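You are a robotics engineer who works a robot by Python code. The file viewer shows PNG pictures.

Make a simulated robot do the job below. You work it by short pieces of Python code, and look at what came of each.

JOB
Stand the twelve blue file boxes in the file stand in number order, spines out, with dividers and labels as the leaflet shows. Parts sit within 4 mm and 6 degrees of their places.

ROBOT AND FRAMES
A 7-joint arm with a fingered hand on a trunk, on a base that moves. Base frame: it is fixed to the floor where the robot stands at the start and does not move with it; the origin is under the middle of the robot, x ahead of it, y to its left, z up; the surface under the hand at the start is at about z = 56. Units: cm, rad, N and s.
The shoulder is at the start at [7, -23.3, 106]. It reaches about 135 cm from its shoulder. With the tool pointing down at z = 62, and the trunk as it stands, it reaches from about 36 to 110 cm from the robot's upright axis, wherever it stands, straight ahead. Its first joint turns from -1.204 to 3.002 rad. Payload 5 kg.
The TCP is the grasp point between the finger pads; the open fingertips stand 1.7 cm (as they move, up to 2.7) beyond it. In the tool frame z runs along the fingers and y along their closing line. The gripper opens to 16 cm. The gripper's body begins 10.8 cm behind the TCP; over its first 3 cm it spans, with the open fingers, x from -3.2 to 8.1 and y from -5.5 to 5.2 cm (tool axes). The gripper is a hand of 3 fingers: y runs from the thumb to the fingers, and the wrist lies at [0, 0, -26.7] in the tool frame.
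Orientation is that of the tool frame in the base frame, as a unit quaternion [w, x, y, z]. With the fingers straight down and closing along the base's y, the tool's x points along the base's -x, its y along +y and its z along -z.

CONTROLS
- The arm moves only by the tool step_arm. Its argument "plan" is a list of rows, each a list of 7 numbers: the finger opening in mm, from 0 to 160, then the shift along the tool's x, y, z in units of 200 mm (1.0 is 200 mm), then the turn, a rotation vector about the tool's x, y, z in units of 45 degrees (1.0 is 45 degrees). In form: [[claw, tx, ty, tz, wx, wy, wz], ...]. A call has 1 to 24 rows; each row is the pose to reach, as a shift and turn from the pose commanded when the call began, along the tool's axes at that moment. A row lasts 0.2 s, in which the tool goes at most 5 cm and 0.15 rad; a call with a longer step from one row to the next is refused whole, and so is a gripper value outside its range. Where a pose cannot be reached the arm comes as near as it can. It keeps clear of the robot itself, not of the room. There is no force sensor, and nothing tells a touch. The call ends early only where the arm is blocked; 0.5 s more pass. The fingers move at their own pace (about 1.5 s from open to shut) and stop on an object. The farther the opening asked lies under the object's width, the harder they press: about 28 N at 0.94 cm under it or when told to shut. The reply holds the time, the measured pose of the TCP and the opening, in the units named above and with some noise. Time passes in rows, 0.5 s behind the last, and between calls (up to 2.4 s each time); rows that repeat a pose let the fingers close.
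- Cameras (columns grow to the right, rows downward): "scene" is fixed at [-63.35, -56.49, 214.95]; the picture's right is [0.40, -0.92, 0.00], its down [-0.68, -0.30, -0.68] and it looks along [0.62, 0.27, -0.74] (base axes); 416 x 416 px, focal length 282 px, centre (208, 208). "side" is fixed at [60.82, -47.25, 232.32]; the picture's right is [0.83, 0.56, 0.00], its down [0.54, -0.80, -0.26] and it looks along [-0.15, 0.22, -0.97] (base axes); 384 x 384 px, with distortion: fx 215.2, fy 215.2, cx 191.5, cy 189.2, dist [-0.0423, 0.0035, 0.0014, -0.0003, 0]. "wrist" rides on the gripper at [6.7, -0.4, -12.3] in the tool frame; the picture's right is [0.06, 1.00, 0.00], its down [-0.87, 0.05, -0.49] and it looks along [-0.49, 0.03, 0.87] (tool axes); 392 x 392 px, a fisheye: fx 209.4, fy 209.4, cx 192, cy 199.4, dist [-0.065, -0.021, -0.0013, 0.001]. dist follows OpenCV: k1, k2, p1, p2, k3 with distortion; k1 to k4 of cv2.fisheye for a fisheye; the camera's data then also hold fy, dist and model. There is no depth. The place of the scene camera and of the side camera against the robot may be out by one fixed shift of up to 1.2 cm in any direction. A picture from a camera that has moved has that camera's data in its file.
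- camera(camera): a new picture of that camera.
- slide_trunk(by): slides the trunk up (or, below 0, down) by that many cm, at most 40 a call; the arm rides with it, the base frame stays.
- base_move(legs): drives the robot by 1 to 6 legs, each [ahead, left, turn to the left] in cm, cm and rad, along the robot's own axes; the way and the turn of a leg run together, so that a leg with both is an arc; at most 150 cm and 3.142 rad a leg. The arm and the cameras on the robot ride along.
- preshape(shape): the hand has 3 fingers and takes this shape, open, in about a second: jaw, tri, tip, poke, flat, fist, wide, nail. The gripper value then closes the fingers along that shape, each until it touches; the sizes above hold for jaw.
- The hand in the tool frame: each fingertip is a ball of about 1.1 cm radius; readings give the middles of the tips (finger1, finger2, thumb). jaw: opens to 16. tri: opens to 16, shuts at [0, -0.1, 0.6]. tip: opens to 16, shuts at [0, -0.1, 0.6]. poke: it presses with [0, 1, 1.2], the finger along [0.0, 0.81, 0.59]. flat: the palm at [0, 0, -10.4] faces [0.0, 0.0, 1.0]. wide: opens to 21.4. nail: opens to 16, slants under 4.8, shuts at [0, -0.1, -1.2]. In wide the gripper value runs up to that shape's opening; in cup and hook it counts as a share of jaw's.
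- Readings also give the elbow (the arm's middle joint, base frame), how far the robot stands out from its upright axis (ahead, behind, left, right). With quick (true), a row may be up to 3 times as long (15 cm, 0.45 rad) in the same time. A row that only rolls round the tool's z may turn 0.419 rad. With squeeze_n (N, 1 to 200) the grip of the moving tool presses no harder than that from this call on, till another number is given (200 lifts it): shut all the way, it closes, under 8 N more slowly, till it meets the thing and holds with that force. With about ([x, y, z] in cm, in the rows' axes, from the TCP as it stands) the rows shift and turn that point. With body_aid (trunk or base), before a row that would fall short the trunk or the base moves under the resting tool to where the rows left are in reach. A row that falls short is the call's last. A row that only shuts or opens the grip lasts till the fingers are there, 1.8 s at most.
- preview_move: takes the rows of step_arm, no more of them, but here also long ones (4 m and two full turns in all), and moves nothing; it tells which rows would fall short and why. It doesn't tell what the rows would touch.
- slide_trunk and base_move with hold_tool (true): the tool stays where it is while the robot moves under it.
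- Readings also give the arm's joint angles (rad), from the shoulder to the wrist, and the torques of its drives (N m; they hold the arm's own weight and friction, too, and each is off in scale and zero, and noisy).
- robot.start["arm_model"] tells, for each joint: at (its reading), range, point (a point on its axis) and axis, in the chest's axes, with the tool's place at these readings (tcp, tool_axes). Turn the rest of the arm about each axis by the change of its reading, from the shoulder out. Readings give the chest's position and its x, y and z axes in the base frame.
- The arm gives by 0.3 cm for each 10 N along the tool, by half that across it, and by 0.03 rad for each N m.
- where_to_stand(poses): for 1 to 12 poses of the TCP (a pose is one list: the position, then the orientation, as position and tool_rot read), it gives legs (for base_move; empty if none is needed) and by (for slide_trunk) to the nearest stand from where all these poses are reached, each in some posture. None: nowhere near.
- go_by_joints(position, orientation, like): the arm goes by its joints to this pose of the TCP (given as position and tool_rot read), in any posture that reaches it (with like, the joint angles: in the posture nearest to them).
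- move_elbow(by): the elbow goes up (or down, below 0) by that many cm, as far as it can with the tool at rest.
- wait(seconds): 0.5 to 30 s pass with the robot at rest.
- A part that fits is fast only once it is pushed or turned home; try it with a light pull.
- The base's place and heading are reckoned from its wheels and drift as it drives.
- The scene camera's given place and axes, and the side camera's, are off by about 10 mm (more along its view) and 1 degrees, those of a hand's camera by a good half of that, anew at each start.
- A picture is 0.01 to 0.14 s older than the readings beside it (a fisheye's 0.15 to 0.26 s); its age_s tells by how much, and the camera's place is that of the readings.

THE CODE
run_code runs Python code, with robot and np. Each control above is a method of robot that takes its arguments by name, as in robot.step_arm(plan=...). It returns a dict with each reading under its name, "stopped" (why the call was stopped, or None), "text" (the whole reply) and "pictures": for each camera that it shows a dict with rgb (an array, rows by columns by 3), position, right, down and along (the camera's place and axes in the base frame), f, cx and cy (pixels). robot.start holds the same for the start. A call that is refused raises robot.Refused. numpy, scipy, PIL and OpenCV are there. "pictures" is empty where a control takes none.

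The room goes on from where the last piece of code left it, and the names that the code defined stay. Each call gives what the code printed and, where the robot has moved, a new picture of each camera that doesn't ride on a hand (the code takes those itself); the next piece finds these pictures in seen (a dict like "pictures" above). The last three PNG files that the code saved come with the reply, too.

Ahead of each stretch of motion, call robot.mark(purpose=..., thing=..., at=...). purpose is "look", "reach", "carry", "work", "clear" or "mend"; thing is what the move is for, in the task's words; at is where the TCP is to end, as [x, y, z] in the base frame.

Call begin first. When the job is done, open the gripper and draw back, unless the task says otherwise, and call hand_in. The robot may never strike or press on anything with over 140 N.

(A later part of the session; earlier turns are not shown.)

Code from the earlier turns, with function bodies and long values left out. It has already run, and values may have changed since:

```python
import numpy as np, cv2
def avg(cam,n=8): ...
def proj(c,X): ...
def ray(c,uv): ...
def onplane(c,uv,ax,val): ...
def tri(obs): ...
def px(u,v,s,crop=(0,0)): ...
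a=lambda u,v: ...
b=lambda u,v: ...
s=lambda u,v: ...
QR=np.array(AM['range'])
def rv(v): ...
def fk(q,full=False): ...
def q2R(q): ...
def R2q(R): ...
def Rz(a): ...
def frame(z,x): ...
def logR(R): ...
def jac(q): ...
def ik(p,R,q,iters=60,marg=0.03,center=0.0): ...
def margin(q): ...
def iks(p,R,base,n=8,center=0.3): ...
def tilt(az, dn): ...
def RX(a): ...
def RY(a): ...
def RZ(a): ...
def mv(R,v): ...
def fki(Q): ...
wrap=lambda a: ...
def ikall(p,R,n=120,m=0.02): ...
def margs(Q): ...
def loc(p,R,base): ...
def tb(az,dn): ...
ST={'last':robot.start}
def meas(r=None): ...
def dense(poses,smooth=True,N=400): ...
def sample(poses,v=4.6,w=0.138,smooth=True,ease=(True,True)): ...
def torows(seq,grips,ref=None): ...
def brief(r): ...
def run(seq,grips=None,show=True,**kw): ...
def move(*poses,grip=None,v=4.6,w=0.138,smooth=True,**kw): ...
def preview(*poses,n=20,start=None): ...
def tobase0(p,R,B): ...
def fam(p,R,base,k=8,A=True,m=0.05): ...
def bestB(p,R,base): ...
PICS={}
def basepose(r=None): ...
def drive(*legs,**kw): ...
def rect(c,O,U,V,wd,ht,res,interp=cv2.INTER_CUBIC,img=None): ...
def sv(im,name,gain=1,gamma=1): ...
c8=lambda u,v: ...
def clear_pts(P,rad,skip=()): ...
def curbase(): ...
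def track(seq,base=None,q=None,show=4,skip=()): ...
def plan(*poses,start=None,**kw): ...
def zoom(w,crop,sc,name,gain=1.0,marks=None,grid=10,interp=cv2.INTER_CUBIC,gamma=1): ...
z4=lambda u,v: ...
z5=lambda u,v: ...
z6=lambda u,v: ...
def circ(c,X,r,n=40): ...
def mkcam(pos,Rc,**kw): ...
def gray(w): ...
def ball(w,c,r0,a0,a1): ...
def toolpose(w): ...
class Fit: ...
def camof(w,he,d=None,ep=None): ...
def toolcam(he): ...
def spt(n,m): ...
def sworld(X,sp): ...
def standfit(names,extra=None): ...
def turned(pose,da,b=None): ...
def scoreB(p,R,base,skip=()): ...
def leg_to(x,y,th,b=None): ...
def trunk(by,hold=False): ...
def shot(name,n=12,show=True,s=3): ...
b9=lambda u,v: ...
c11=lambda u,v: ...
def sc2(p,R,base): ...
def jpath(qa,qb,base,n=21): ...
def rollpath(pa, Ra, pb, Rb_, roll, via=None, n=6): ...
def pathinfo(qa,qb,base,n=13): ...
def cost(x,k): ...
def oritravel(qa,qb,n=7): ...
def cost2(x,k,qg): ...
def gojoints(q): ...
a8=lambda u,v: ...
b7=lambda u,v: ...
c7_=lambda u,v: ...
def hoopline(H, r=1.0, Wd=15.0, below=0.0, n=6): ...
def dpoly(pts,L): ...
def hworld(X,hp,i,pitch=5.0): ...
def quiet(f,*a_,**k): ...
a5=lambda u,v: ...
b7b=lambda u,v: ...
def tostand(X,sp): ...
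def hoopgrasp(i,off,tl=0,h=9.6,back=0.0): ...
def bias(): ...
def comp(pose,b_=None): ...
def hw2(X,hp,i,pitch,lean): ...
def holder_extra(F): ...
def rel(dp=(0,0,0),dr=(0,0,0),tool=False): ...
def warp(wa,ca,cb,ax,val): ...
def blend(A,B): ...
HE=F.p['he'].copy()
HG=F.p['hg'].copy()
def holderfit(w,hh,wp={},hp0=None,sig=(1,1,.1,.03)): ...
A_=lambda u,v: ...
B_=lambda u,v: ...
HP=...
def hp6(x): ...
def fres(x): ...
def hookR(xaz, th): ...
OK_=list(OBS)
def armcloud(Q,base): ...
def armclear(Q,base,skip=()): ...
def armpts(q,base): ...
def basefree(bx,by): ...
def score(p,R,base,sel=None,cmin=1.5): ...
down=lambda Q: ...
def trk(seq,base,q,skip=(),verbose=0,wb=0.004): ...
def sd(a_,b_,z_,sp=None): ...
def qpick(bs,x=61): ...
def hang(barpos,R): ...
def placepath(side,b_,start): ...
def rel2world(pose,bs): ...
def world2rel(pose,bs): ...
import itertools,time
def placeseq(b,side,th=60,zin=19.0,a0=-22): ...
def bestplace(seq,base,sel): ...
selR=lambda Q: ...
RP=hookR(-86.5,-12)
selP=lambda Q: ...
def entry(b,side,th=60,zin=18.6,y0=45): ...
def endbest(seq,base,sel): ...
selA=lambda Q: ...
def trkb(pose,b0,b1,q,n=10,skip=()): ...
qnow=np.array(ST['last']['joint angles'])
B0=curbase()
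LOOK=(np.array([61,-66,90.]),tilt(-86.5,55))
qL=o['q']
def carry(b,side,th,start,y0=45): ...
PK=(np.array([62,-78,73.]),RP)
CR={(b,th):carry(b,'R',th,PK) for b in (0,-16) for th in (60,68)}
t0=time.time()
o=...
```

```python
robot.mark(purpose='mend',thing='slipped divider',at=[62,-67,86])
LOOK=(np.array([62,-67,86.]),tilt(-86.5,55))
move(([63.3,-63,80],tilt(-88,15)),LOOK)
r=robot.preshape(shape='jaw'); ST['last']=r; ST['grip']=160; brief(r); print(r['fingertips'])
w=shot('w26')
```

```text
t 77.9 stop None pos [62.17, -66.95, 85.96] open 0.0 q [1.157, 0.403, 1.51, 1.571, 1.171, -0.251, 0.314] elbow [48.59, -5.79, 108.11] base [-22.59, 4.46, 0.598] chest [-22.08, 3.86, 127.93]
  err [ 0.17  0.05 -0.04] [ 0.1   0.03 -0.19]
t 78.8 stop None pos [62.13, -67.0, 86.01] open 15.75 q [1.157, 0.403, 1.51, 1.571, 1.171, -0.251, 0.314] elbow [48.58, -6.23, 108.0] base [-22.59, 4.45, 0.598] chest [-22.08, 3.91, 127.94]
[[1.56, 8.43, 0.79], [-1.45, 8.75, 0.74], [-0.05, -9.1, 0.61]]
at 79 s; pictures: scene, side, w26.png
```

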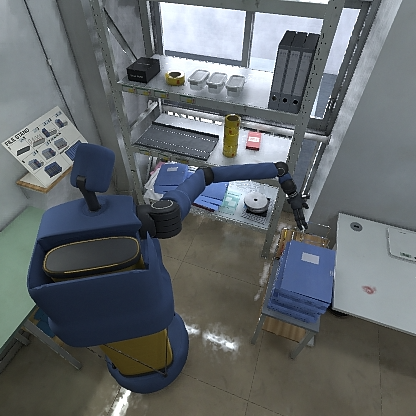

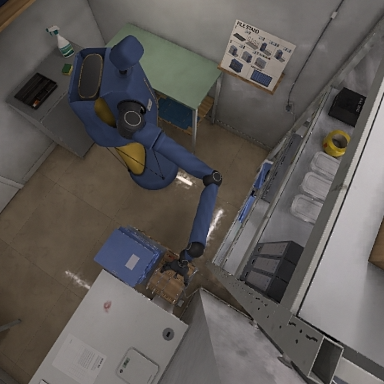

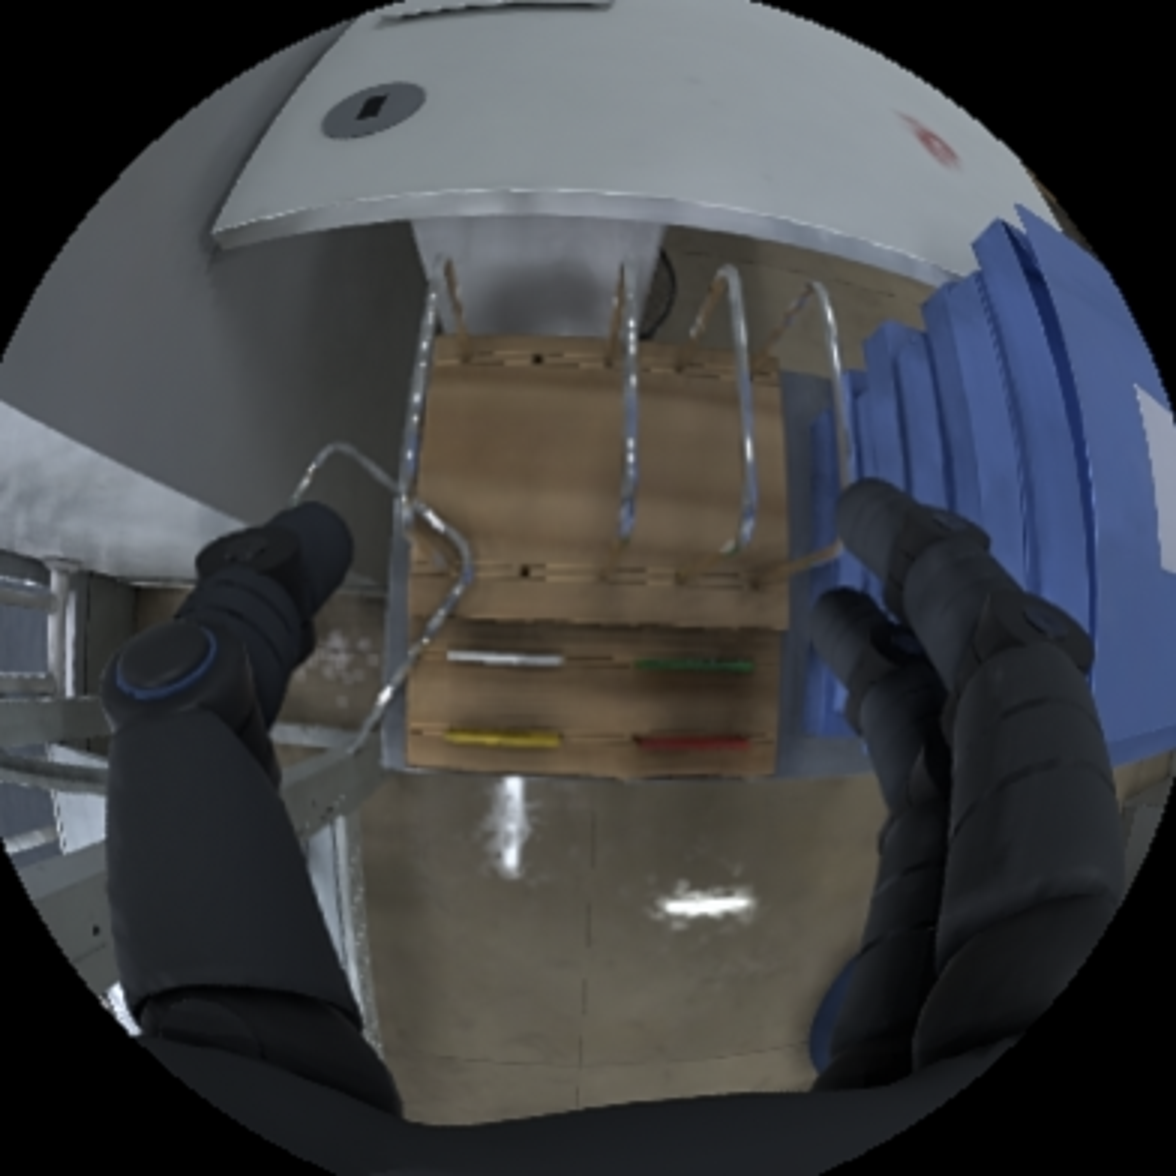

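```python
w=shot('w26',n=24,show=False)
zoom(w,(80,130,180,270),8,'z1.png',gain=1.6)
zoom(PICS['w25'],(90,170,230,310),8,'z2.png',gain=1.6)
sd_=avg('side',24); zoom(sd_,(150,255,215,320),16,'z3.png',gain=1.8)
```

```text
at 79 s; pictures: z1.png, z2.png, z3.png
```

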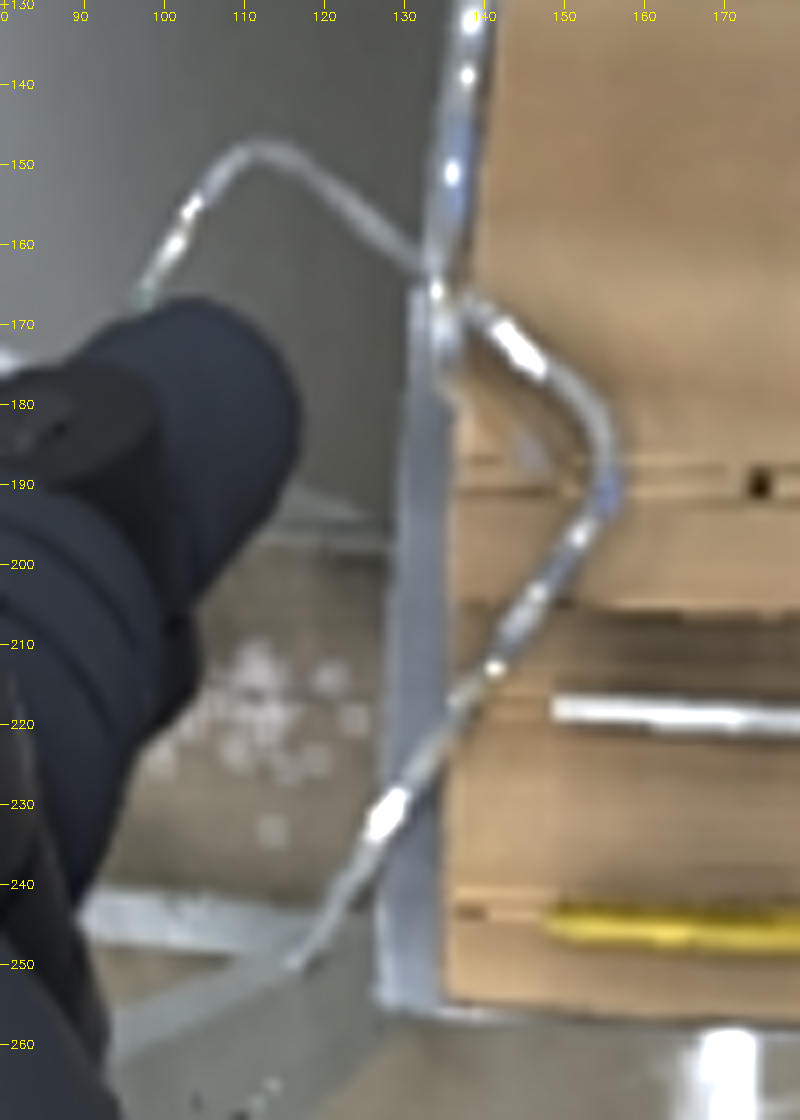

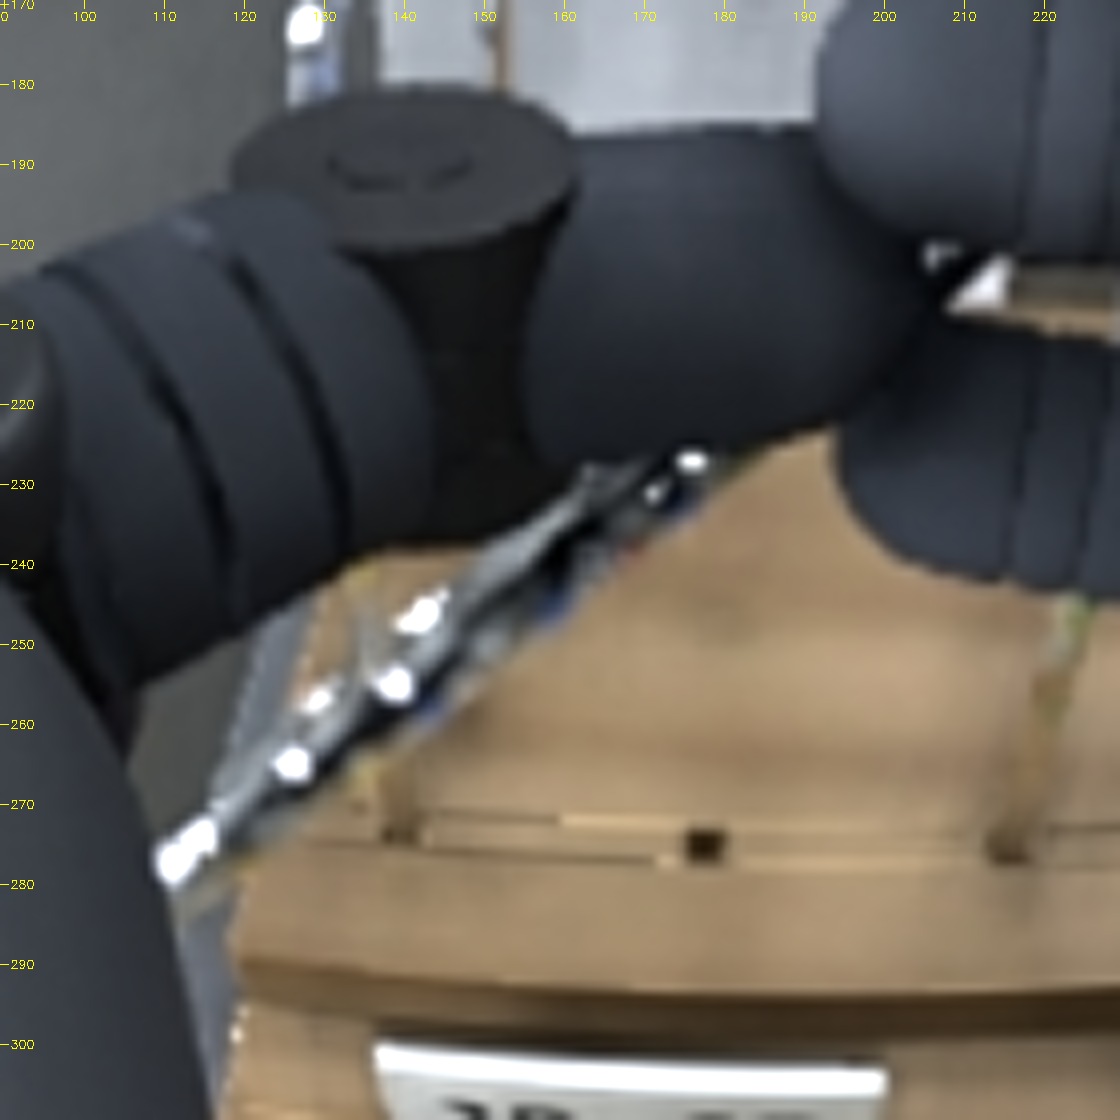

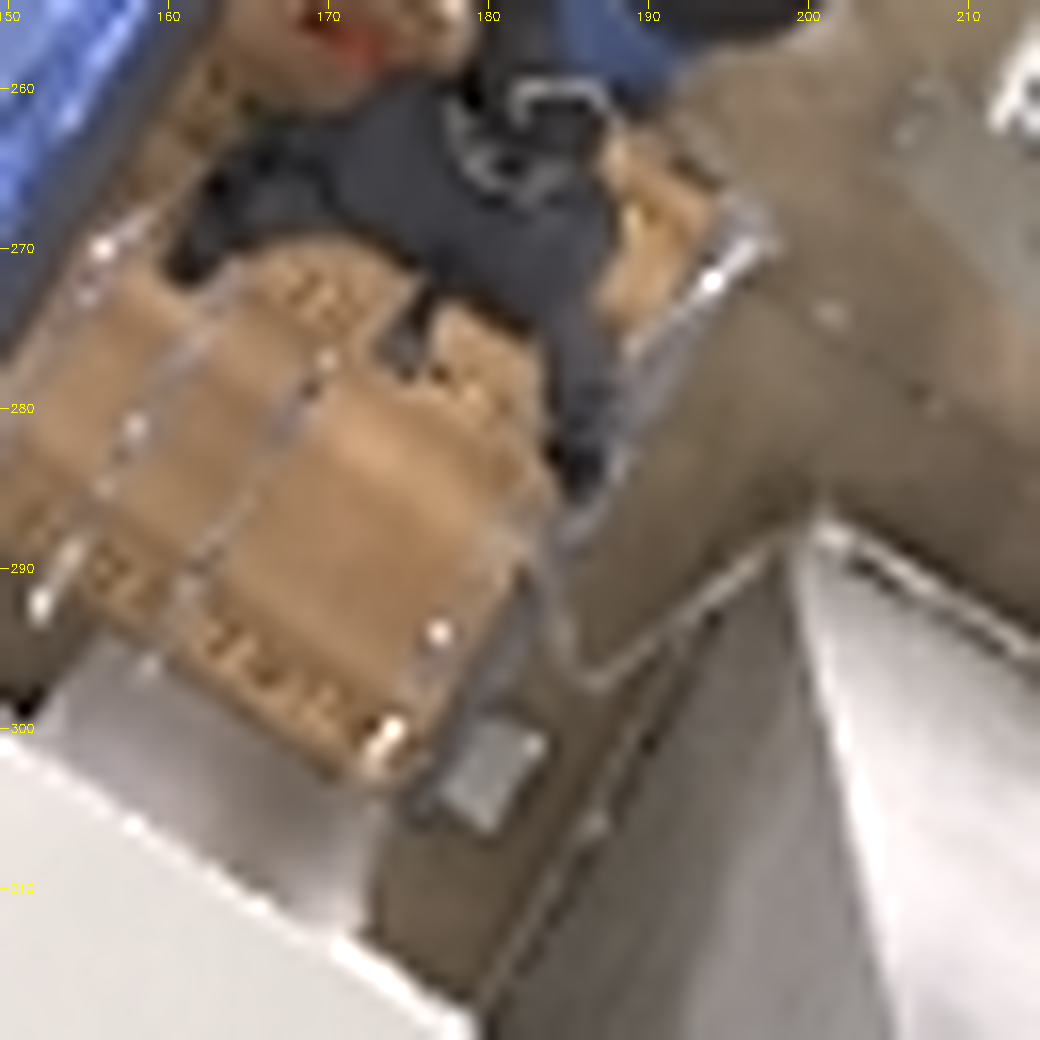

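```python
w=PICS['w26']; c=camof(w,HE)
mk=[(proj(c,hworld([x_,0,0],HP,i)),(255,0,0)) for x_ in (0,15) for i in range(5)]+[(proj(c,hworld(hoopline(HG[0],HG[1]),HP,i)),(0,255,0),1) for i in (0,1,2,4)]
zoom(w,(120,70,300,230),6,'z1.png',gain=1.4,marks=mk)
wp=np.array([(97.5,166.5),(101,160),(104,154.5),(108,150),(112.5,148),(120,152),(126,157.5),(131,162),(140,169),(144,173),(150,178),(154,183),(155.5,190),(152,196.5),(146.5,204),(141,213),(134.5,222),(128,231),(121,242)])
LH=hoopline(14.25,2,15,2.6)-[7.5,0,14.25]   # bar-centred model
from scipy.optimize import least_squares
def hpose(x): return LH@rv(x[3:6]).T+x[:3]
def f(x):
    L=hpose(x); U=proj(c,L); return np.r_[dpoly(wp,U)/.5,(U[0]-[116.3,249.6])/1.]
sols=[]
for tl in np.radians([-40,-20,0,20,40]):
  for t2 in np.radians([-30,0,30]):
    R0=frame([-.6,-.8,0],[.7,-.7,0])@RX(tl)@RZ(t2)
    o=least_squares(f,np.r_[75,-76,59,logR(R0)]); sols.append((o.cost,o.x))
sols.sort(key=lambda t:t[0])
for cst,x in sols[:15:2]:
    L=hpose(x); print(round(cst,1),'tipF',L[0].round(1),'cF',L[11].round(1),'mid',x[:3].round(1),'cR',L[-12].round(1),'tipR',L[-1].round(1),'side',proj(sd_,L[[0,-12,-1]]).round(1).tolist())
```

```text
2.0 tipF [ 76.6 -56.9  56.5] cF [ 68.7 -70.3  60.6] mid [ 74.1 -74.9  59.7] cR [ 80.3 -78.2  58.5] tipR [ 88.9 -65.3  54.4] side [[201.3, 270.0], [189.7, 298.1], [208.5, 288.6]]
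2.0 tipF [ 76.6 -56.9  56.5] cF [ 68.7 -70.3  60.6] mid [ 74.1 -74.9  59.7] cR [ 80.3 -78.2  58.5] tipR [ 88.9 -65.3  54.4] side [[201.3, 270.0], [189.7, 298.1], [208.5, 288.6]]
2.0 tipF [ 76.6 -56.9  56.5] cF [ 68.7 -70.3  60.6] mid [ 74.1 -74.9  59.7] cR [ 80.3 -78.2  58.5] tipR [ 88.9 -65.3  54.4] side [[201.3, 270.0], [189.7, 298.1], [208.5, 288.6]]
2.0 tipF [ 76.6 -56.9  56.5] cF [ 68.7 -70.3  60.6] mid [ 74.1 -74.9  59.7] cR [ 80.3 -78.2  58.5] tipR [ 88.9 -65.3  54.4] side [[201.3, 270.0], [189.7, 298.1], [208.5, 288.6]]
2.0 tipF [ 76.6 -56.9  56.5] cF [ 68.7 -70.3  60.6] mid [ 74.1 -74.9  59.7] cR [ 80.3 -78.2  58.5] tipR [ 88.9 -65.3  54.4] side [[201.3, 270.0], [189.7, 298.1], [208.5, 288.6]]
10.5 tipF [ 76.9 -56.8  55.3] cF [ 69.6 -71.   54.5] mid [ 72.9 -74.1  60. ] cR [ 77.  -75.8  65.6] tipR [ 84.8 -61.9  67. ] side [[201.7, 269.8], [187.7, 294.6], [207.6, 284.2]]
10.5 tipF [ 76.9 -56.8  55.3] cF [ 69.6 -71.   54.5] mid [ 72.9 -74.1  60. ] cR [ 77.  -75.8  65.6] tipR [ 84.8 -61.9  67. ] side [[201.7, 269.8], [187.7, 294.6], [207.6, 284.2]]
10.5 tipF [ 76.9 -56.8  55.3] cF [ 69.6 -71.   54.5] mid [ 72.9 -74.1  60. ] cR [ 77.  -75.8  65.6] tipR [ 84.8 -61.9  67. ] side [[201.7, 269.8], [187.7, 294.6], [207.6, 284.2]]
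at 79 s; pictures: z1.png
```

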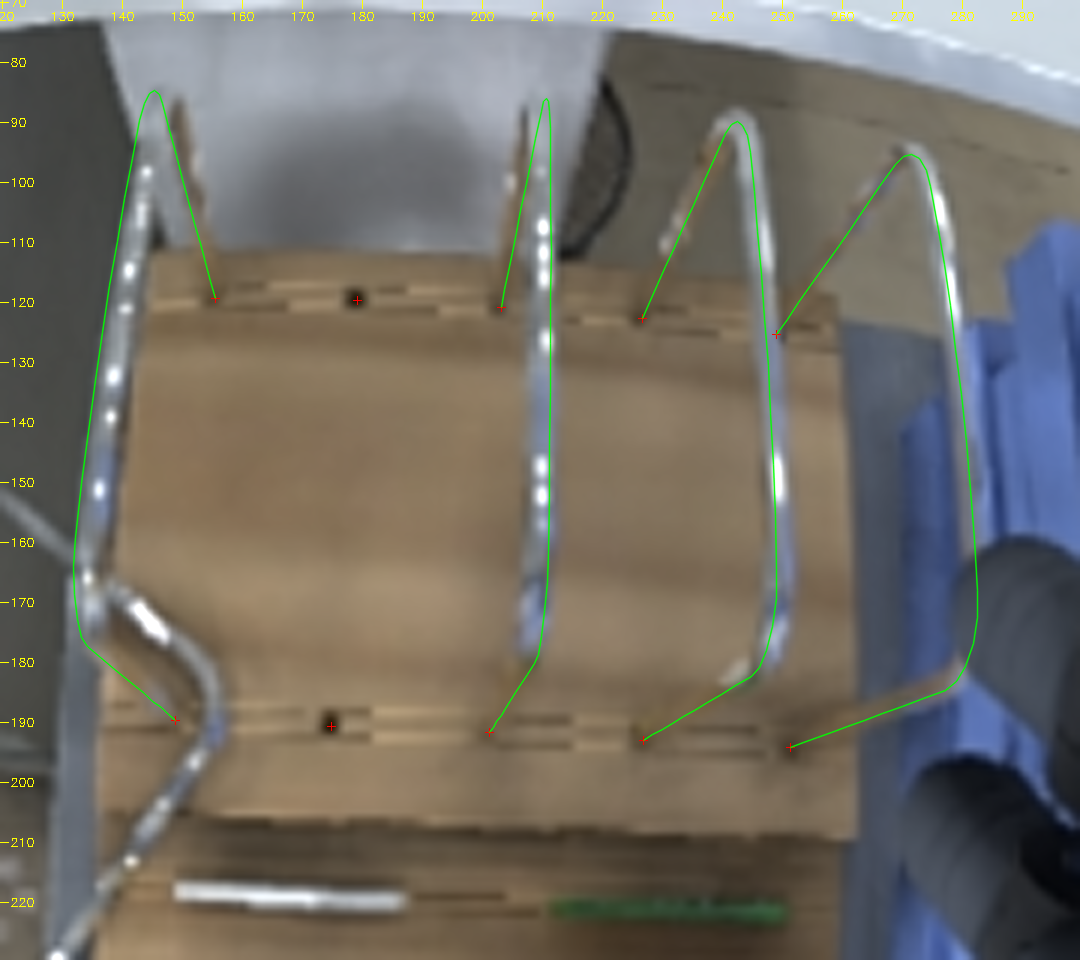

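```python
FALL=sols[0][1].copy()
def entryL(b,th=60,zin=18.6):
    R=hookR(183.2,th)
    return [hang(sd(a_,b,z_),R) for a_,z_ in [(-22,zin),(-15,zin),(-8,zin),(0,zin),(7.5,zin),(7.5,14.5)]]
selL=lambda Q:(Q[:,1]<2.0)&(Q[:,5]>0)&(Q[:,6]>0.3)
SL={b:entryL(b) for b in (-54,-42,-30)}
P2=hang([60.7,-77.6,74],hookR(93.5,20)); P1=hang([60.7,-77.6,74],hookR(-86.5,-15))
t0=time.time()
for bx,by,cz in itertools.product([-25,-15,-5],[-15,-5,5,15],[88,98,110]):
    if basefree(bx,by)<2: continue
    best=None
    for h in [0.9,1.2,1.5,1.8]:
        bs=(bx,by,h,cz); oo=[endbest(SL[b],bs,selL) for b in (-54,-30)]
        if all(o and o['ok'] for o in oo):
            sc=min(min(o['m'],0.2*o['cl'][0]) for o in oo)
            if best is None or sc>best[0]: best=(round(sc,2),h,[o['m'] for o in oo],[o['cl'][0] for o in oo])
    pk=[score(*P2,(bx,by,h,cz),selL)[0] for h in [0,0.3,0.6,0.9,1.2,1.5]]
    pk1=[score(*P1,(bx,by,h,cz),selP)[0] for h in [0,0.3,0.6,0.9,1.2,1.5]]
    print((bx,by,cz),best,pk,pk1)
print(time.time()-t0)
```

```text
(-25, -15, 88) None [0, 0.2, 0.4, 0.18, 0, 0] [0.15, 0.43, 0.54, 0.32, 0, 0]
(-25, -15, 98) None [0, 0.17, 0.44, 0.26, 0, 0] [0.23, 0.44, 0.66, 0.45, 0, 0]
(-25, -15, 110) None [0, 0.12, 0.36, 0.53, 0.22, 0] [0.27, 0.4, 0.57, 0.6, 0, 0]
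(-25, -5, 88) None [0, 0.25, 0.41, 0, 0.06, 0] [0, 0.39, 0.48, 0.05, 0, 0]
(-25, -5, 98) None [0, 0.21, 0.49, 0.3, 0.09, 0] [0.05, 0.4, 0.61, 0.25, 0, 0]
(-25, -5, 110) None [0, 0.13, 0.45, 0.65, 0.04, 0] [0.12, 0.38, 0.57, 0.44, 0, 0.05]
(-25, 5, 88) None [0, 0.22, 0.47, 0.49, 0, 0] [0, 0.24, 0.41, 0, 0, 0]
(-25, 5, 98) None [0, 0.18, 0.51, 0.62, 0, 0] [0, 0.22, 0.54, 0, 0, 0]
(-25, 5, 110) (-0.14, 1.5, [0.7, 0.27], [-0.7, 0.9]) [0, 0.07, 0.39, 0.66, 0, 0] [0.14, 0.13, 0.49, 0, 0.14, 0]
(-15, -15, 88) None [0.08, 0.33, 0.38, 0.26, 0, 0] [0.36, 0.56, 0.55, 0.39, 0, 0]
(-15, -15, 98) None [0.07, 0.29, 0.43, 0.31, 0.07, 0] [0.38, 0.53, 0.66, 0.49, 0.1, 0]
(-15, -15, 110) (-0.08, 1.8, [0.64, 0.16], [-0.4, 1.5]) [0.04, 0.22, 0.48, 0.35, 0.16, 0] [0.38, 0.5, 0.66, 0.6, 0.23, 0]
(-15, -5, 88) (0.12, 1.8, [0.5, 0.12], [1.6, 2.3]) [0.12, 0.39, 0.38, 0.15, 0, 0] [0.34, 0.58, 0.51, 0.24, 0, 0]
(-15, -5, 98) (-0.08, 1.8, [0.63, 0.3], [-0.4, 2.0]) [0.12, 0.35, 0.45, 0.23, 0, 0] [0.38, 0.54, 0.6, 0.38, 0, 0]
(-15, -5, 110) (-0.2, 1.8, [0.55, 0.42], [-1.0, 0.4]) [0.1, 0.28, 0.52, 0.29, 0, 0] [0.38, 0.5, 0.68, 0.5, 0, 0]
(-15, 5, 88) (0.04, 1.5, [0.63, 0.29], [0.2, 2.3]) [0.13, 0.43, 0.34, 0, 0, 0] [0.24, 0.56, 0.4, 0, 0, 0]
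(-15, 5, 98) (-0.2, 1.5, [0.57, 0.37], [-1.0, 1.7]) [0.12, 0.37, 0.43, 0.22, 0, 0] [0.3, 0.53, 0.53, 0, 0, 0]
(-15, 5, 110) (-0.44, 1.5, [0.48, 0.4], [-2.2, 0.2]) [0.08, 0.28, 0.6, 0.61, 0, 0] [0.3, 0.46, 0.68, 0.2, 0, 0]
(-5, -15, 88) (0.14, 1.8, [0.57, 0.14], [0.8, 2.3]) [0.21, 0.44, 0.43, 0.36, 0.11, 0] [0.39, 0.62, 0.58, 0.45, 0.08, 0]
(-5, -15, 98) (-0.1, 1.8, [0.54, 0.27], [-0.5, 2.3]) [0.18, 0.4, 0.47, 0.41, 0.21, 0.08] [0.39, 0.61, 0.67, 0.53, 0.15, 0]
(-5, -15, 110) (-0.4, 1.8, [0.45, 0.38], [-2.0, 0.1]) [0.15, 0.33, 0.5, 0.44, 0.23, 0.16] [0.4, 0.55, 0.73, 0.6, 0.28, 0]
(-5, -5, 88) (0.14, 1.8, [0.55, 0.35], [0.7, 2.3]) [0.27, 0.49, 0.42, 0.28, 0, 0] [0.46, 0.62, 0.53, 0.3, 0, 0]
(-5, -5, 98) (-0.18, 1.8, [0.44, 0.46], [-0.9, 1.4]) [0.25, 0.47, 0.48, 0.34, 0, 0] [0.46, 0.64, 0.6, 0.4, 0, 0]
(-5, -5, 110) (-0.42, 1.8, [0.35, 0.53], [-2.1, -0.5]) [0.22, 0.4, 0.53, 0.38, 0.03, 0] [0.45, 0.58, 0.74, 0.53, 0, 0]
(-5, 5, 88) (-0.28, 1.5, [0.49, 0.29], [-0.5, -1.4]) [0.3, 0.51, 0.38, 0.03, 0, 0] [0.45, 0.6, 0.45, 0.08, 0, 0]
(-5, 5, 98) (-0.52, 1.5, [0.37, 0.27], [-1.4, -2.6]) [0.29, 0.51, 0.44, 0.22, 0, 0] [0.45, 0.66, 0.54, 0.19, 0, 0]
(-5, 5, 110) (-0.76, 1.5, [0.28, 0.26], [-2.5, -3.8]) [0.23, 0.42, 0.53, 0.43, 0, 0] [0.45, 0.58, 0.68, 0.3, 0, 0]
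4.288888931274414
at 79 s; pictures: none, as the robot has not moved
```

```python
TH=66
SL={b:entryL(b,TH) for b in (-54,-42,-30)}
res=[]
for bx,by,cz in itertools.product([-20,-15,-10,-5],[-12,-6,0,6],[82,90,98]):
    if basefree(bx,by)<3: continue
    for h in [1.35,1.5,1.65,1.8]:
        bs=(bx,by,h,cz); oo=[endbest(SL[b],bs,selL) for b in (-54,-30)]
        if all(o and o['ok'] for o in oo):
            sc=min(min(o['m'],0.1*o['cl'][0]) for o in oo)
            res.append((round(sc,2),bs,[o['m'] for o in oo],[o['cl'][:2] for o in oo],oo[0]['Q'][0].round(1),oo[1]['q'].round(1)))
res.sort(key=lambda r:-r[0])
for r in res[:14]: print(r)
for bs in [(-10,-6,0.45,90),(-15,0,0.5,90)]:
    print(bs); fam(*P2,bs,k=6,m=0.2); print(' v1'); fam(*P1,bs,k=6,m=0.2)
```

```text
(0.32, (-5, -6, 1.8, 90), [0.52, 0.37], [(3.2, 'beam'), (4.1, 'leaf')], array([1.9, 0.4, 0.9, 2. , 0.4, 1. , 1.4]), array([ 2.1,  0.7,  1.4,  1. , -0. ,  1.6,  1.5]))
(0.29, (-10, -6, 1.8, 90), [0.61, 0.29], [(3.1, 'beam'), (4.6, 'leaf')], array([1.9, 0.4, 1. , 1.9, 0.4, 1. , 1.4]), array([ 2.1,  0.8,  1.4,  0.8, -0. ,  1.7,  1.5]))
(0.28, (-5, -6, 1.8, 82), [0.62, 0.28], [(4.1, 'beam'), (4.6, 'postL')], array([1.9, 0.4, 0.8, 1.9, 0.4, 1.1, 1.3]), array([ 2.1,  0.7,  1.3,  0.9, -0.1,  1.7,  1.3]))
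(0.27, (-15, -6, 1.8, 98), [0.63, 0.27], [(3.0, 'beam'), (4.6, 'leaf')], array([1.9, 0.5, 1.2, 1.9, 0.3, 1. , 1.5]), array([2.1, 0.9, 1.5, 0.7, 0. , 1.7, 1.6]))
(0.26, (-5, -6, 1.65, 90), [0.52, 0.33], [(2.6, 'beam'), (4.7, 'beam')], array([1.8, 0.2, 0.9, 2. , 0.6, 1.1, 1.4]), array([ 2. ,  0.5,  1.5,  1. , -0. ,  1.6,  1.5]))
(0.25, (-10, -6, 1.65, 90), [0.61, 0.25], [(3.1, 'beam'), (4.7, 'beam')], array([1.9, 0.2, 1. , 1.9, 0.4, 1.1, 1.4]), array([ 2. ,  0.6,  1.5,  0.8, -0.1,  1.7,  1.4]))
(0.25, (-5, -12, 1.8, 90), [0.58, 0.25], [(3.2, 'beam'), (4.7, 'beam')], array([1.9, 0.3, 1. , 1.9, 0.4, 1.1, 1.4]), array([ 2.1,  0.7,  1.4,  0.9, -0.1,  1.7,  1.4]))
(0.24, (-15, 0, 1.65, 90), [0.66, 0.28], [(3.1, 'beam'), (2.4, 'leaf')], array([1.9, 0.4, 1. , 1.9, 0.4, 1. , 1.4]), array([ 2.1,  0.7,  1.4,  0.8, -0. ,  1.7,  1.5]))
(0.24, (-10, -12, 1.8, 98), [0.59, 0.24], [(2.9, 'beam'), (4.7, 'beam')], array([1.9, 0.3, 1.2, 1.9, 0.3, 1.1, 1.5]), array([ 2. ,  0.8,  1.5,  0.8, -0.1,  1.7,  1.5]))
(0.24, (-10, 0, 1.65, 82), [0.66, 0.28], [(4.0, 'leaf'), (2.4, 'leaf')], array([1.9, 0.3, 0.9, 1.9, 0.4, 1.1, 1.3]), array([ 2.1,  0.6,  1.3,  0.9, -0. ,  1.7,  1.4]))
(0.24, (-5, 0, 1.5, 82), [0.54, 0.24], [(2.7, 'beam'), (4.7, 'beam')], array([1.8, 0.1, 0.8, 1.9, 0.7, 1.1, 1.4]), array([ 2.1,  0.4,  1.4,  1. , -0. ,  1.7,  1.4]))
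(0.23, (-20, 0, 1.65, 98), [0.67, 0.23], [(3.0, 'beam'), (2.5, 'leaf')], array([1.9, 0.4, 1.2, 1.8, 0.3, 1. , 1.5]), array([2. , 0.9, 1.5, 0.6, 0. , 1.7, 1.6]))
(0.23, (-10, -6, 1.8, 98), [0.53, 0.38], [(2.3, 'beam'), (4.1, 'leaf')], array([1.8, 0.4, 1.1, 2. , 0.4, 1. , 1.5]), array([2. , 0.8, 1.5, 0.9, 0. , 1.6, 1.6]))
(0.23, (-5, -12, 1.8, 98), [0.5, 0.33], [(2.3, 'beam'), (4.7, 'beam')], array([1.8, 0.3, 1.1, 2. , 0.4, 1.1, 1.5]), array([ 2. ,  0.7,  1.5,  1. , -0.1,  1.6,  1.5]))
(-10, -6, 0.45, 90)
    [ 2.76  0.68  2.21  1.51 -0.6   1.07  1.95] m 0.20 E [ 38. -50. 128.]
    [ 2.69  0.63  2.13  1.53 -0.33  1.1   2.11] m 0.27 E [ 40. -47. 129.]
    [ 2.62  0.59  2.05  1.54 -0.06  1.11  2.28] m 0.35 E [ 42. -44. 128.]
    [2.55 0.56 1.96 1.53 0.21 1.11 2.45] m 0.42 E [ 45. -42. 127.]
    [2.46 0.55 1.88 1.52 0.48 1.09 2.61] m 0.39 E [ 47. -40. 125.]
    [2.36 0.54 1.79 1.49 0.78 1.04 2.79] m 0.21 E [ 50. -38. 122.]
 v1
    [ 2.76  0.64  2.13  1.55 -0.31  1.03 -1.  ] m 0.21 E [ 38. -48. 129.]
    [ 2.67  0.6   2.04  1.56 -0.01  1.04 -0.82] m 0.30 E [ 41. -45. 129.]
    [ 2.56  0.56  1.94  1.55  0.31  1.03 -0.63] m 0.40 E [ 44. -42. 128.]
    [ 2.46  0.54  1.84  1.53  0.6   1.   -0.46] m 0.51 E [ 47. -39. 125.]
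    [ 2.32  0.54  1.73  1.49  0.92  0.92 -0.27] m 0.54 E [ 51. -37. 121.]
    [ 2.15  0.54  1.61  1.44  1.24  0.79 -0.11] m 0.22 E [ 55. -36. 115.]
(-15, 0, 0.5, 90)
    [ 2.76  0.9   2.34  1.15 -1.15  1.08  1.47] m 0.20 E [ 37. -50. 120.]
    [ 2.71  0.82  2.2   1.24 -0.78  1.17  1.74] m 0.26 E [ 38. -46. 122.]
    [ 2.65  0.76  2.09  1.28 -0.41  1.21  2.  ] m 0.31 E [ 39. -44. 123.]
    [ 2.59  0.73  1.99  1.3  -0.04  1.22  2.27] m 0.37 E [ 40. -41. 123.]
    [2.52 0.72 1.9  1.29 0.33 1.21 2.53] m 0.44 E [ 42. -40. 122.]
    [2.44 0.72 1.8  1.25 0.7  1.18 2.79] m 0.21 E [ 44. -39. 120.]
 v1
    [ 2.77  0.8   2.15  1.29 -0.55  1.12 -1.22] m 0.20 E [ 36. -47. 124.]
    [ 2.7   0.75  2.05  1.32 -0.21  1.15 -0.98] m 0.27 E [ 38. -44. 124.]
    [ 2.61  0.73  1.94  1.32  0.16  1.15 -0.73] m 0.35 E [ 40. -42. 124.]
    [ 2.53  0.72  1.85  1.3   0.51  1.13 -0.49] m 0.44 E [ 42. -40. 122.]
    [ 2.41  0.73  1.75  1.24  0.87  1.07 -0.23] m 0.55 E [ 45. -39. 119.]
    [2.26 0.75 1.64 1.16 1.24 0.93 0.01] m 0.22 E [ 48. -38. 115.]
at 79 s; pictures: none, as the robot has not moved
```

```python
qnow=np.array(ST['last']['joint angles']); B0=curbase(); cur=ST['cmd']
BP=(-7,-6,0.45,90); BL=(-7,-6,1.8,90)
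def turned(pose,b0,b1):
    dR=Rz(b1[2]-b0[2]); return (dR@(pose[0]-[b0[0],b0[1],b0[3]])+[b1[0],b1[1],b1[3]],dR@pose[1])
Bm=(B0[0],B0[1],B0[2],90)
Bm2=(BP[0],BP[1],BP[2],B0[3])
for mid in (Bm,Bm2):
    o=trkb(cur,B0,mid,qnow); print('first',o)
    if o['ok']:
        o=trkb(cur,mid,BP,o['q']); print('second',o)
qa=o['q']
HOV=(P2[0]-9*P2[1][:,2],P2[1])
for mids in ([([63,-70,88],hookR(-150,-20))],[([63,-70,88],hookR(-170,0))],[([63,-70,88],hookR(0,20))],[([63,-70,88],hookR(-20,30))]):
    o=trk(plan(*mids,HOV,P2),BP,qa,skip=('stack',)); print(o['ok'],o.get('why'),o['m'],o['cl'],o['q'])
    if o['ok']: qp=o['q']
```

```text
first {'ok': True, 'q': array([1.74, 0.48, 1.13, 1.53, 1.32, 0.17, 0.  ]), 'm': 0.15, 'cl': (15.3, 'postR', 0)}
second {'ok': True, 'q': array([ 1.75,  0.06,  1.14,  2.02,  1.26,  0.22, -0.28]), 'm': 0.16, 'cl': (14.8, 'sh1', 0)}
first {'ok': True, 'q': array([ 1.18,  0.01,  1.51,  2.01,  1.16, -0.31,  0.13]), 'm': 0.31, 'cl': (14.5, 'postR', 0)}
second {'ok': True, 'q': array([ 1.75,  0.06,  1.14,  2.02,  1.26,  0.22, -0.28]), 'm': 0.21, 'cl': (14.4, 'sh1', 0)}
True None 0.13 (8.0, 'wallR', 26) [2.51 0.53 1.87 1.59 0.38 1.06 2.51]
True None 0.18 (8.0, 'wallR', 24) [2.44 0.52 1.82 1.58 0.55 1.04 2.61]
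False jump 25 0 (8.0, 'wallR', 24) [ 2.34  0.54  1.58  1.32  1.38  1.08 -2.95]
False jump 16 0 (12.6, 'wallR', 15) [ 2.97  0.75  1.81  1.29  1.45  1.33 -1.31]
at 79 s; pictures: none, as the robot has not moved
```

```python
def sweep(q,b0,b1,n=12):
    cl=(99,None)
    for t in np.linspace(0,1,n):
        bs=tuple(np.array(b0)*(1-t)+np.array(b1)*t); c_,k=armclear(q,bs)
        if c_[0]<cl[0]: cl=(round(float(c_[0]),1),OK_[k[0]])
    return cl
for C in ([44,-64,109],[36,-70,110],[50,-58,110]):
  Cp=hang(C,hookR(108,TH))
  up=(P2[0]+[0,0,7],P2[1])
  o=trk(plan(up,hang([60,-72,94],hookR(96,35)),Cp,start=P2),BP,qp,verbose=0); print(C,o['ok'],o.get('why'),o['m'],o['cl'],o['q'],sweep(o['q'],BP,BL))
  C2=turned(Cp,BP,BL); print('  after',C2[0])
  for b in (-54,-42,-30):
    S=entryL(b,TH); o2=trk(plan(S[2],S[4],start=C2)+[S[5]],BL,o['q']); print('   ',b,o2['ok'],o2.get('why'),o2['m'],o2['cl'],o2['q'])
```

```text
[44, -64, 109] True None 0.39 (6.4, 'wallR', 5) [1.82 0.13 1.04 1.78 0.89 1.38 1.95] (1.4, 'leaf')
  after [ 60.86  30.   109.18]
    -54 True None 0.57 (1.0, 'leaf', 1) [2.1  0.81 1.03 1.25 0.67 1.2  1.86]
    -42 True None 0.55 (0.8, 'beam', 7) [2.13 0.74 1.15 1.11 0.67 1.41 1.98]
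    -30 True None 0.3 (0.7, 'beam', 6) [2.18 0.72 1.32 0.92 0.57 1.65 2.02]
[36, -70, 110] True None 0.39 (6.3, 'wallR', 5) [1.76 0.28 0.93 1.84 0.85 1.2  1.75] (1.3, 'leaf')
  after [ 64.96  20.88 110.18]
    -54 True None 0.63 (1.3, 'beam', 7) [2.1  0.8  1.04 1.25 0.64 1.2  1.84]
    -42 True None 0.55 (1.0, 'beam', 5) [2.13 0.74 1.16 1.12 0.64 1.41 1.95]
    -30 True None 0.3 (1.1, 'beam', 5) [2.17 0.72 1.32 0.92 0.54 1.65 1.99]
[50, -58, 110] True None 0.35 (4.8, 'postR', 9) [1.94 0.02 1.19 1.69 0.94 1.56 2.17] (1.5, 'beam')
  after [ 56.32  37.17 110.18]
    -54 True None 0.44 (0.8, 'leaf', 3) [2.09 0.81 1.02 1.24 0.7  1.19 1.88]
    -42 True None 0.45 (0.5, 'beam', 8) [2.13 0.74 1.14 1.11 0.71 1.41 2.01]
    -30 True None 0.29 (0.3, 'beam', 7) [2.19 0.73 1.32 0.9  0.63 1.66 2.08]
at 79 s; pictures: none, as the robot has not moved
```

```python
def chainL(BP,hL,C=(38,-68,110),verbose=0):
    BL=(BP[0],BP[1],hL,BP[3]); Q=ikall(*loc(*P2,BP),m=0.05); Q=Q[selL(Q)]
    if len(Q)==0: return None
    q=Q[np.abs(Q[:,4]-0.5).argmin()]; q=trk([P2]*3,BP,q)['q']
    E=hang(sd(-25,-42,18.6),hookR(183.2,TH)); Cp=turned(E,BL,BP)
    up=(P2[0]+[0,0,7],P2[1])
    o=trk(plan(up,hang([60,-72,94],hookR(96,35)),Cp,start=P2),BP,q)
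    if not o['ok']: return None
    out=[round(margin(q),2),o['m'],sweep(o['q'],BP,BL)]; sc=min(o['m'],0.1*out[-1][0])
    for b in (-54,-30):
        S=entryL(b,TH); o2=trk(plan(S[2],S[4],start=E)+[S[5]],BL,o['q'],verbose=verbose)
        if not o2['ok']: return None
        out.append((o2['m'],o2['cl'][:2])); sc=min(sc,o2['m'],0.1*o2['cl'][0])
    return round(sc,2),out,Cp[0].round()
res=[]; t0=time.time()
for bx,by,cz,hL in itertools.product([-14,-7,0],[-16,-10,-4],[74,82,90],[1.65,1.8,1.95]):
    r_=chainL((bx,by,0.45,cz),hL)
    if r_: res.append((r_[0],(bx,by,cz,hL),r_[1:]))
res.sort(key=lambda r:-r[0])
for r_ in res[:14]: print(r_)
print(time.time()-t0)
```

```text
(0.21, (0, -10, 82, 1.8), ([np.float64(0.43), 0.35, (4.0, 'postR'), (0.6, (2.1, 'beam')), (0.22, (2.2, 'beam'))], array([ 41., -67., 111.])))
(0.19, (0, -10, 90, 1.95), ([np.float64(0.49), 0.43, (2.0, 'leaf'), (0.56, (2.3, 'beam')), (0.37, (1.9, 'beam'))], array([ 32., -72., 111.])))
(0.19, (0, -4, 74, 1.8), ([np.float64(0.34), 0.25, (1.9, 'sh1'), (0.44, (2.3, 'beam')), (0.22, (2.2, 'beam'))], array([ 35., -62., 111.])))
(0.19, (0, -4, 82, 1.65), ([np.float64(0.41), 0.34, (5.0, 'beam'), (0.53, (2.4, 'beam')), (0.3, (1.9, 'beam'))], array([ 43., -56., 111.])))
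(0.17, (0, -10, 82, 1.95), ([np.float64(0.43), 0.35, (1.7, 'sh1'), (0.57, (2.0, 'beam')), (0.25, (1.9, 'beam'))], array([ 32., -72., 111.])))
(0.17, (0, -4, 74, 1.65), ([np.float64(0.34), 0.26, (5.0, 'beam'), (0.44, (2.3, 'beam')), (0.17, (2.3, 'beam'))], array([ 43., -56., 111.])))
(0.17, (0, -4, 90, 1.65), ([np.float64(0.49), 0.42, (2.0, 'leaf'), (0.45, (2.2, 'leaf')), (0.4, (1.7, 'beam'))], array([ 43., -56., 111.])))
(0.16, (0, -10, 82, 1.65), ([np.float64(0.43), 0.35, (4.0, 'postR'), (0.47, (1.7, 'beam')), (0.16, (2.1, 'beam'))], array([ 49., -60., 111.])))
(0.16, (0, -10, 90, 1.65), ([np.float64(0.49), 0.35, (4.0, 'postR'), (0.39, (1.9, 'beam')), (0.27, (1.6, 'beam'))], array([ 49., -60., 111.])))
(0.16, (0, -10, 90, 1.8), ([np.float64(0.49), 0.43, (4.0, 'postR'), (0.57, (2.0, 'beam')), (0.33, (1.6, 'beam'))], array([ 41., -67., 111.])))
(0.15, (-7, -4, 82, 1.65), ([np.float64(0.42), 0.3, (5.0, 'leaf'), (0.53, (1.5, 'beam')), (0.18, (1.6, 'beam'))], array([ 39., -63., 111.])))
(0.15, (-7, -4, 82, 1.8), ([np.float64(0.42), 0.27, (2.9, 'leaf'), (0.55, (1.7, 'beam')), (0.23, (1.5, 'beam'))], array([ 29., -69., 111.])))
(0.15, (0, -4, 82, 1.8), ([np.float64(0.41), 0.34, (2.1, 'sh1'), (0.6, (2.4, 'beam')), (0.35, (1.5, 'leaf'))], array([ 35., -62., 111.])))
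(0.13, (-7, -10, 90, 1.65), ([np.float64(0.39), 0.39, (4.7, 'beam'), (0.5, (1.3, 'beam')), (0.17, (1.5, 'beam'))], array([ 44., -67., 111.])))
9.758831262588501
at 79 s; pictures: none, as the robot has not moved
```

```python
BP=(0,-9,0.45,84); BL=(0,-9,1.8,84)
print(chainL(BP,1.8))
Bm=(B0[0],B0[1],B0[2],BP[3]); Bm2=(BP[0],BP[1],BP[2],B0[3])
for mid in (Bm,Bm2):
    o=trkb(cur,B0,mid,qnow); print('first',o)
    if o['ok']:
        o=trkb(cur,mid,BP,o['q']); print('second',o)
qa=o['q']
HOV=(P2[0]-10*P2[1][:,2],P2[1])
for mids in ([([63,-72,88],hookR(-170,0))],[([63,-73,87],hookR(-175,10))],):
    o=trk(plan(*mids,HOV,P2),BP,qa,skip=('stack',),verbose=4); print(o['ok'],o.get('why'),o['m'],o['cl'],o['q'])
print(leg_to(*BP[:3]))
```

```text
(0.21, [np.float64(0.45), 0.37, (4.7, 'beam'), (0.63, (2.3, 'beam')), (0.27, (2.1, 'beam'))], array([ 40., -66., 111.]))
first {'ok': True, 'q': array([ 1.85,  0.47,  1.09,  1.48,  1.32,  0.26, -0.01]), 'm': 0.15, 'cl': (15.3, 'postR', 0)}
second {'ok': True, 'q': array([ 1.83,  0.  ,  1.02,  2.14,  1.26,  0.32, -0.44]), 'm': 0.16, 'cl': (10.5, 'sh1', 0)}
first {'ok': True, 'q': array([ 1.18, -0.05,  1.55,  2.18,  1.16, -0.37,  0.02]), 'm': 0.31, 'cl': (13.9, 'postR', 0)}
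second {'ok': True, 'q': array([ 1.85, -0.01,  1.04,  2.15,  1.23,  0.33, -0.45]), 'm': 0.24, 'cl': (10.9, 'sh1', 0)}
0 [ 62. -67.  86.] [ 1.88 -0.    1.06  2.12  1.23  0.37 -0.38] m 0.24 E [ 65.  -7. 103.] 12.5 sh1
4 [ 62. -69.  87.] [2.13 0.1  1.19 1.92 1.27 0.63 0.17] m 0.19 E [ 62. -15. 115.] 15.8 postR
8 [ 63. -70.  88.] [2.4  0.2  1.35 1.79 1.25 0.81 0.74] m 0.22 E [ 55. -24. 125.] 16.7 wallR
12 [ 63. -72.  88.] [2.55 0.24 1.43 1.75 1.14 0.88 1.26] m 0.32 E [ 50. -29. 129.] 16.4 wallR
16 [ 63. -74.  87.] [2.57 0.24 1.5  1.73 0.97 0.96 1.72] m 0.40 E [ 50. -29. 129.] 14.7 wallR
20 [ 63. -76.  86.] [2.58 0.27 1.59 1.68 0.79 1.08 2.19] m 0.39 E [ 50. -31. 129.] 11.1 wallR
24 [ 63. -77.  82.] [2.58 0.36 1.7  1.63 0.6  1.2  2.6 ] m 0.39 E [ 51. -36. 127.] 7.9 wallR
27 [ 60. -78.  73.] [2.49 0.39 1.69 1.75 0.58 1.02 2.53] m 0.47 E [ 55. -36. 124.] 11.1 wallR
True None 0.19 (7.9, 'wallR', 24) [2.49 0.39 1.69 1.75 0.58 1.02 2.53]
0 [ 62. -67.  86.] [ 1.88 -0.    1.06  2.13  1.23  0.35 -0.38] m 0.24 E [ 65.  -6. 103.] 12.3 sh1
4 [ 62. -69.  87.] [2.08 0.08 1.17 1.98 1.23 0.53 0.15] m 0.24 E [ 63. -13. 113.] 16.6 postR
8 [ 63. -71.  87.] [2.27 0.15 1.27 1.89 1.2  0.64 0.67] m 0.27 E [ 58. -19. 121.] 17.7 wallR
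12 [ 63. -73.  87.] [2.38 0.18 1.35 1.84 1.11 0.71 1.19] m 0.35 E [ 55. -23. 124.] 16.8 wallR
16 [ 63. -75.  87.] [2.41 0.2  1.42 1.78 0.99 0.83 1.7 ] m 0.47 E [ 55. -24. 125.] 14.6 wallR
20 [ 63. -76.  86.] [2.47 0.26 1.53 1.69 0.88 1.02 2.22] m 0.50 E [ 54. -28. 126.] 10.5 wallR
24 [ 63. -78.  82.] [2.55 0.36 1.66 1.62 0.7  1.18 2.65] m 0.35 E [ 52. -35. 126.] 7.9 wallR
27 [ 60. -78.  73.] [2.45 0.39 1.66 1.74 0.67 1.01 2.57] m 0.43 E [ 56. -35. 123.] 11.1 wallR
True None 0.24 (7.9, 'wallR', 24) [2.45 0.39 1.66 1.74 0.67 1.01 2.57]
[np.float64(12.84102389626214), np.float64(-22.96914839624586), np.float64(-0.14799999999999996)]
at 79 s; pictures: none, as the robot has not moved
```

```python
HOV=(P2[0]-9*P2[1][:,2],P2[1])
robot.mark(purpose='reach',thing='divider',at=[float(x) for x in HOV[0]])
drive(leg_to(*BP[:3]),hold_tool=True)
trunk(-22,hold=True); trunk(BP[3]-ST['last']['chest position'][2],hold=True)
S=plan(([63,-73,87],hookR(-175,10)),HOV)
print(trk(S,curbase(),ST['last']['joint angles'],skip=('stack',))['q'])
run(S,list(np.linspace(150,30,len(S))))
w=shot('w27')
```

```text
t 84.7 stop None pos [62.2, -66.99, 85.92] open 15.97 q [1.126, -0.049, 1.485, 2.199, 1.248, -0.387, 0.014] elbow [62.39, -5.56, 104.1] base [-0.4, -9.56, 0.46] chest [0.36, -9.64, 127.96]
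  meas-cmd [ 0.2   0.01 -0.08] [0.51 0.08 0.22]
t 88.5 stop None pos [62.21, -67.03, 86.0] open 15.97 q [1.433, 0.045, 1.189, 2.281, 1.384, -0.056, -0.33] elbow [69.04, -8.08, 99.81] base [-0.41, -9.55, 0.46] chest [0.19, -9.71, 106.15]
  meas-cmd [ 0.21 -0.03  0.  ] [0.51 0.08 0.22]
t 92.3 stop None pos [62.22, -67.04, 85.98] open 15.97 q [1.73, 0.082, 0.89, 2.143, 1.456, 0.288, -0.429] elbow [68.46, -9.34, 95.17] base [-0.41, -9.55, 0.46] chest [-0.08, -9.49, 84.09]
  meas-cmd [ 0.22 -0.04 -0.02] [0.51 0.08 0.22]
[2.52 0.37 1.63 1.62 0.79 1.16 2.71]
t 98.4 stop None pos [63.14, -77.3, 81.73] open 3.09 q [2.538, 0.349, 1.63, 1.639, 0.759, 1.176, 2.683] elbow [52.61, -34.55, 126.08] base [-0.41, -9.55, 0.46] chest [0.04, -9.69, 83.81]
  err [ 0.24  0.17 -0.09] [0.4  0.14 0.21]
at 98 s; pictures: scene, side, w27.png
```

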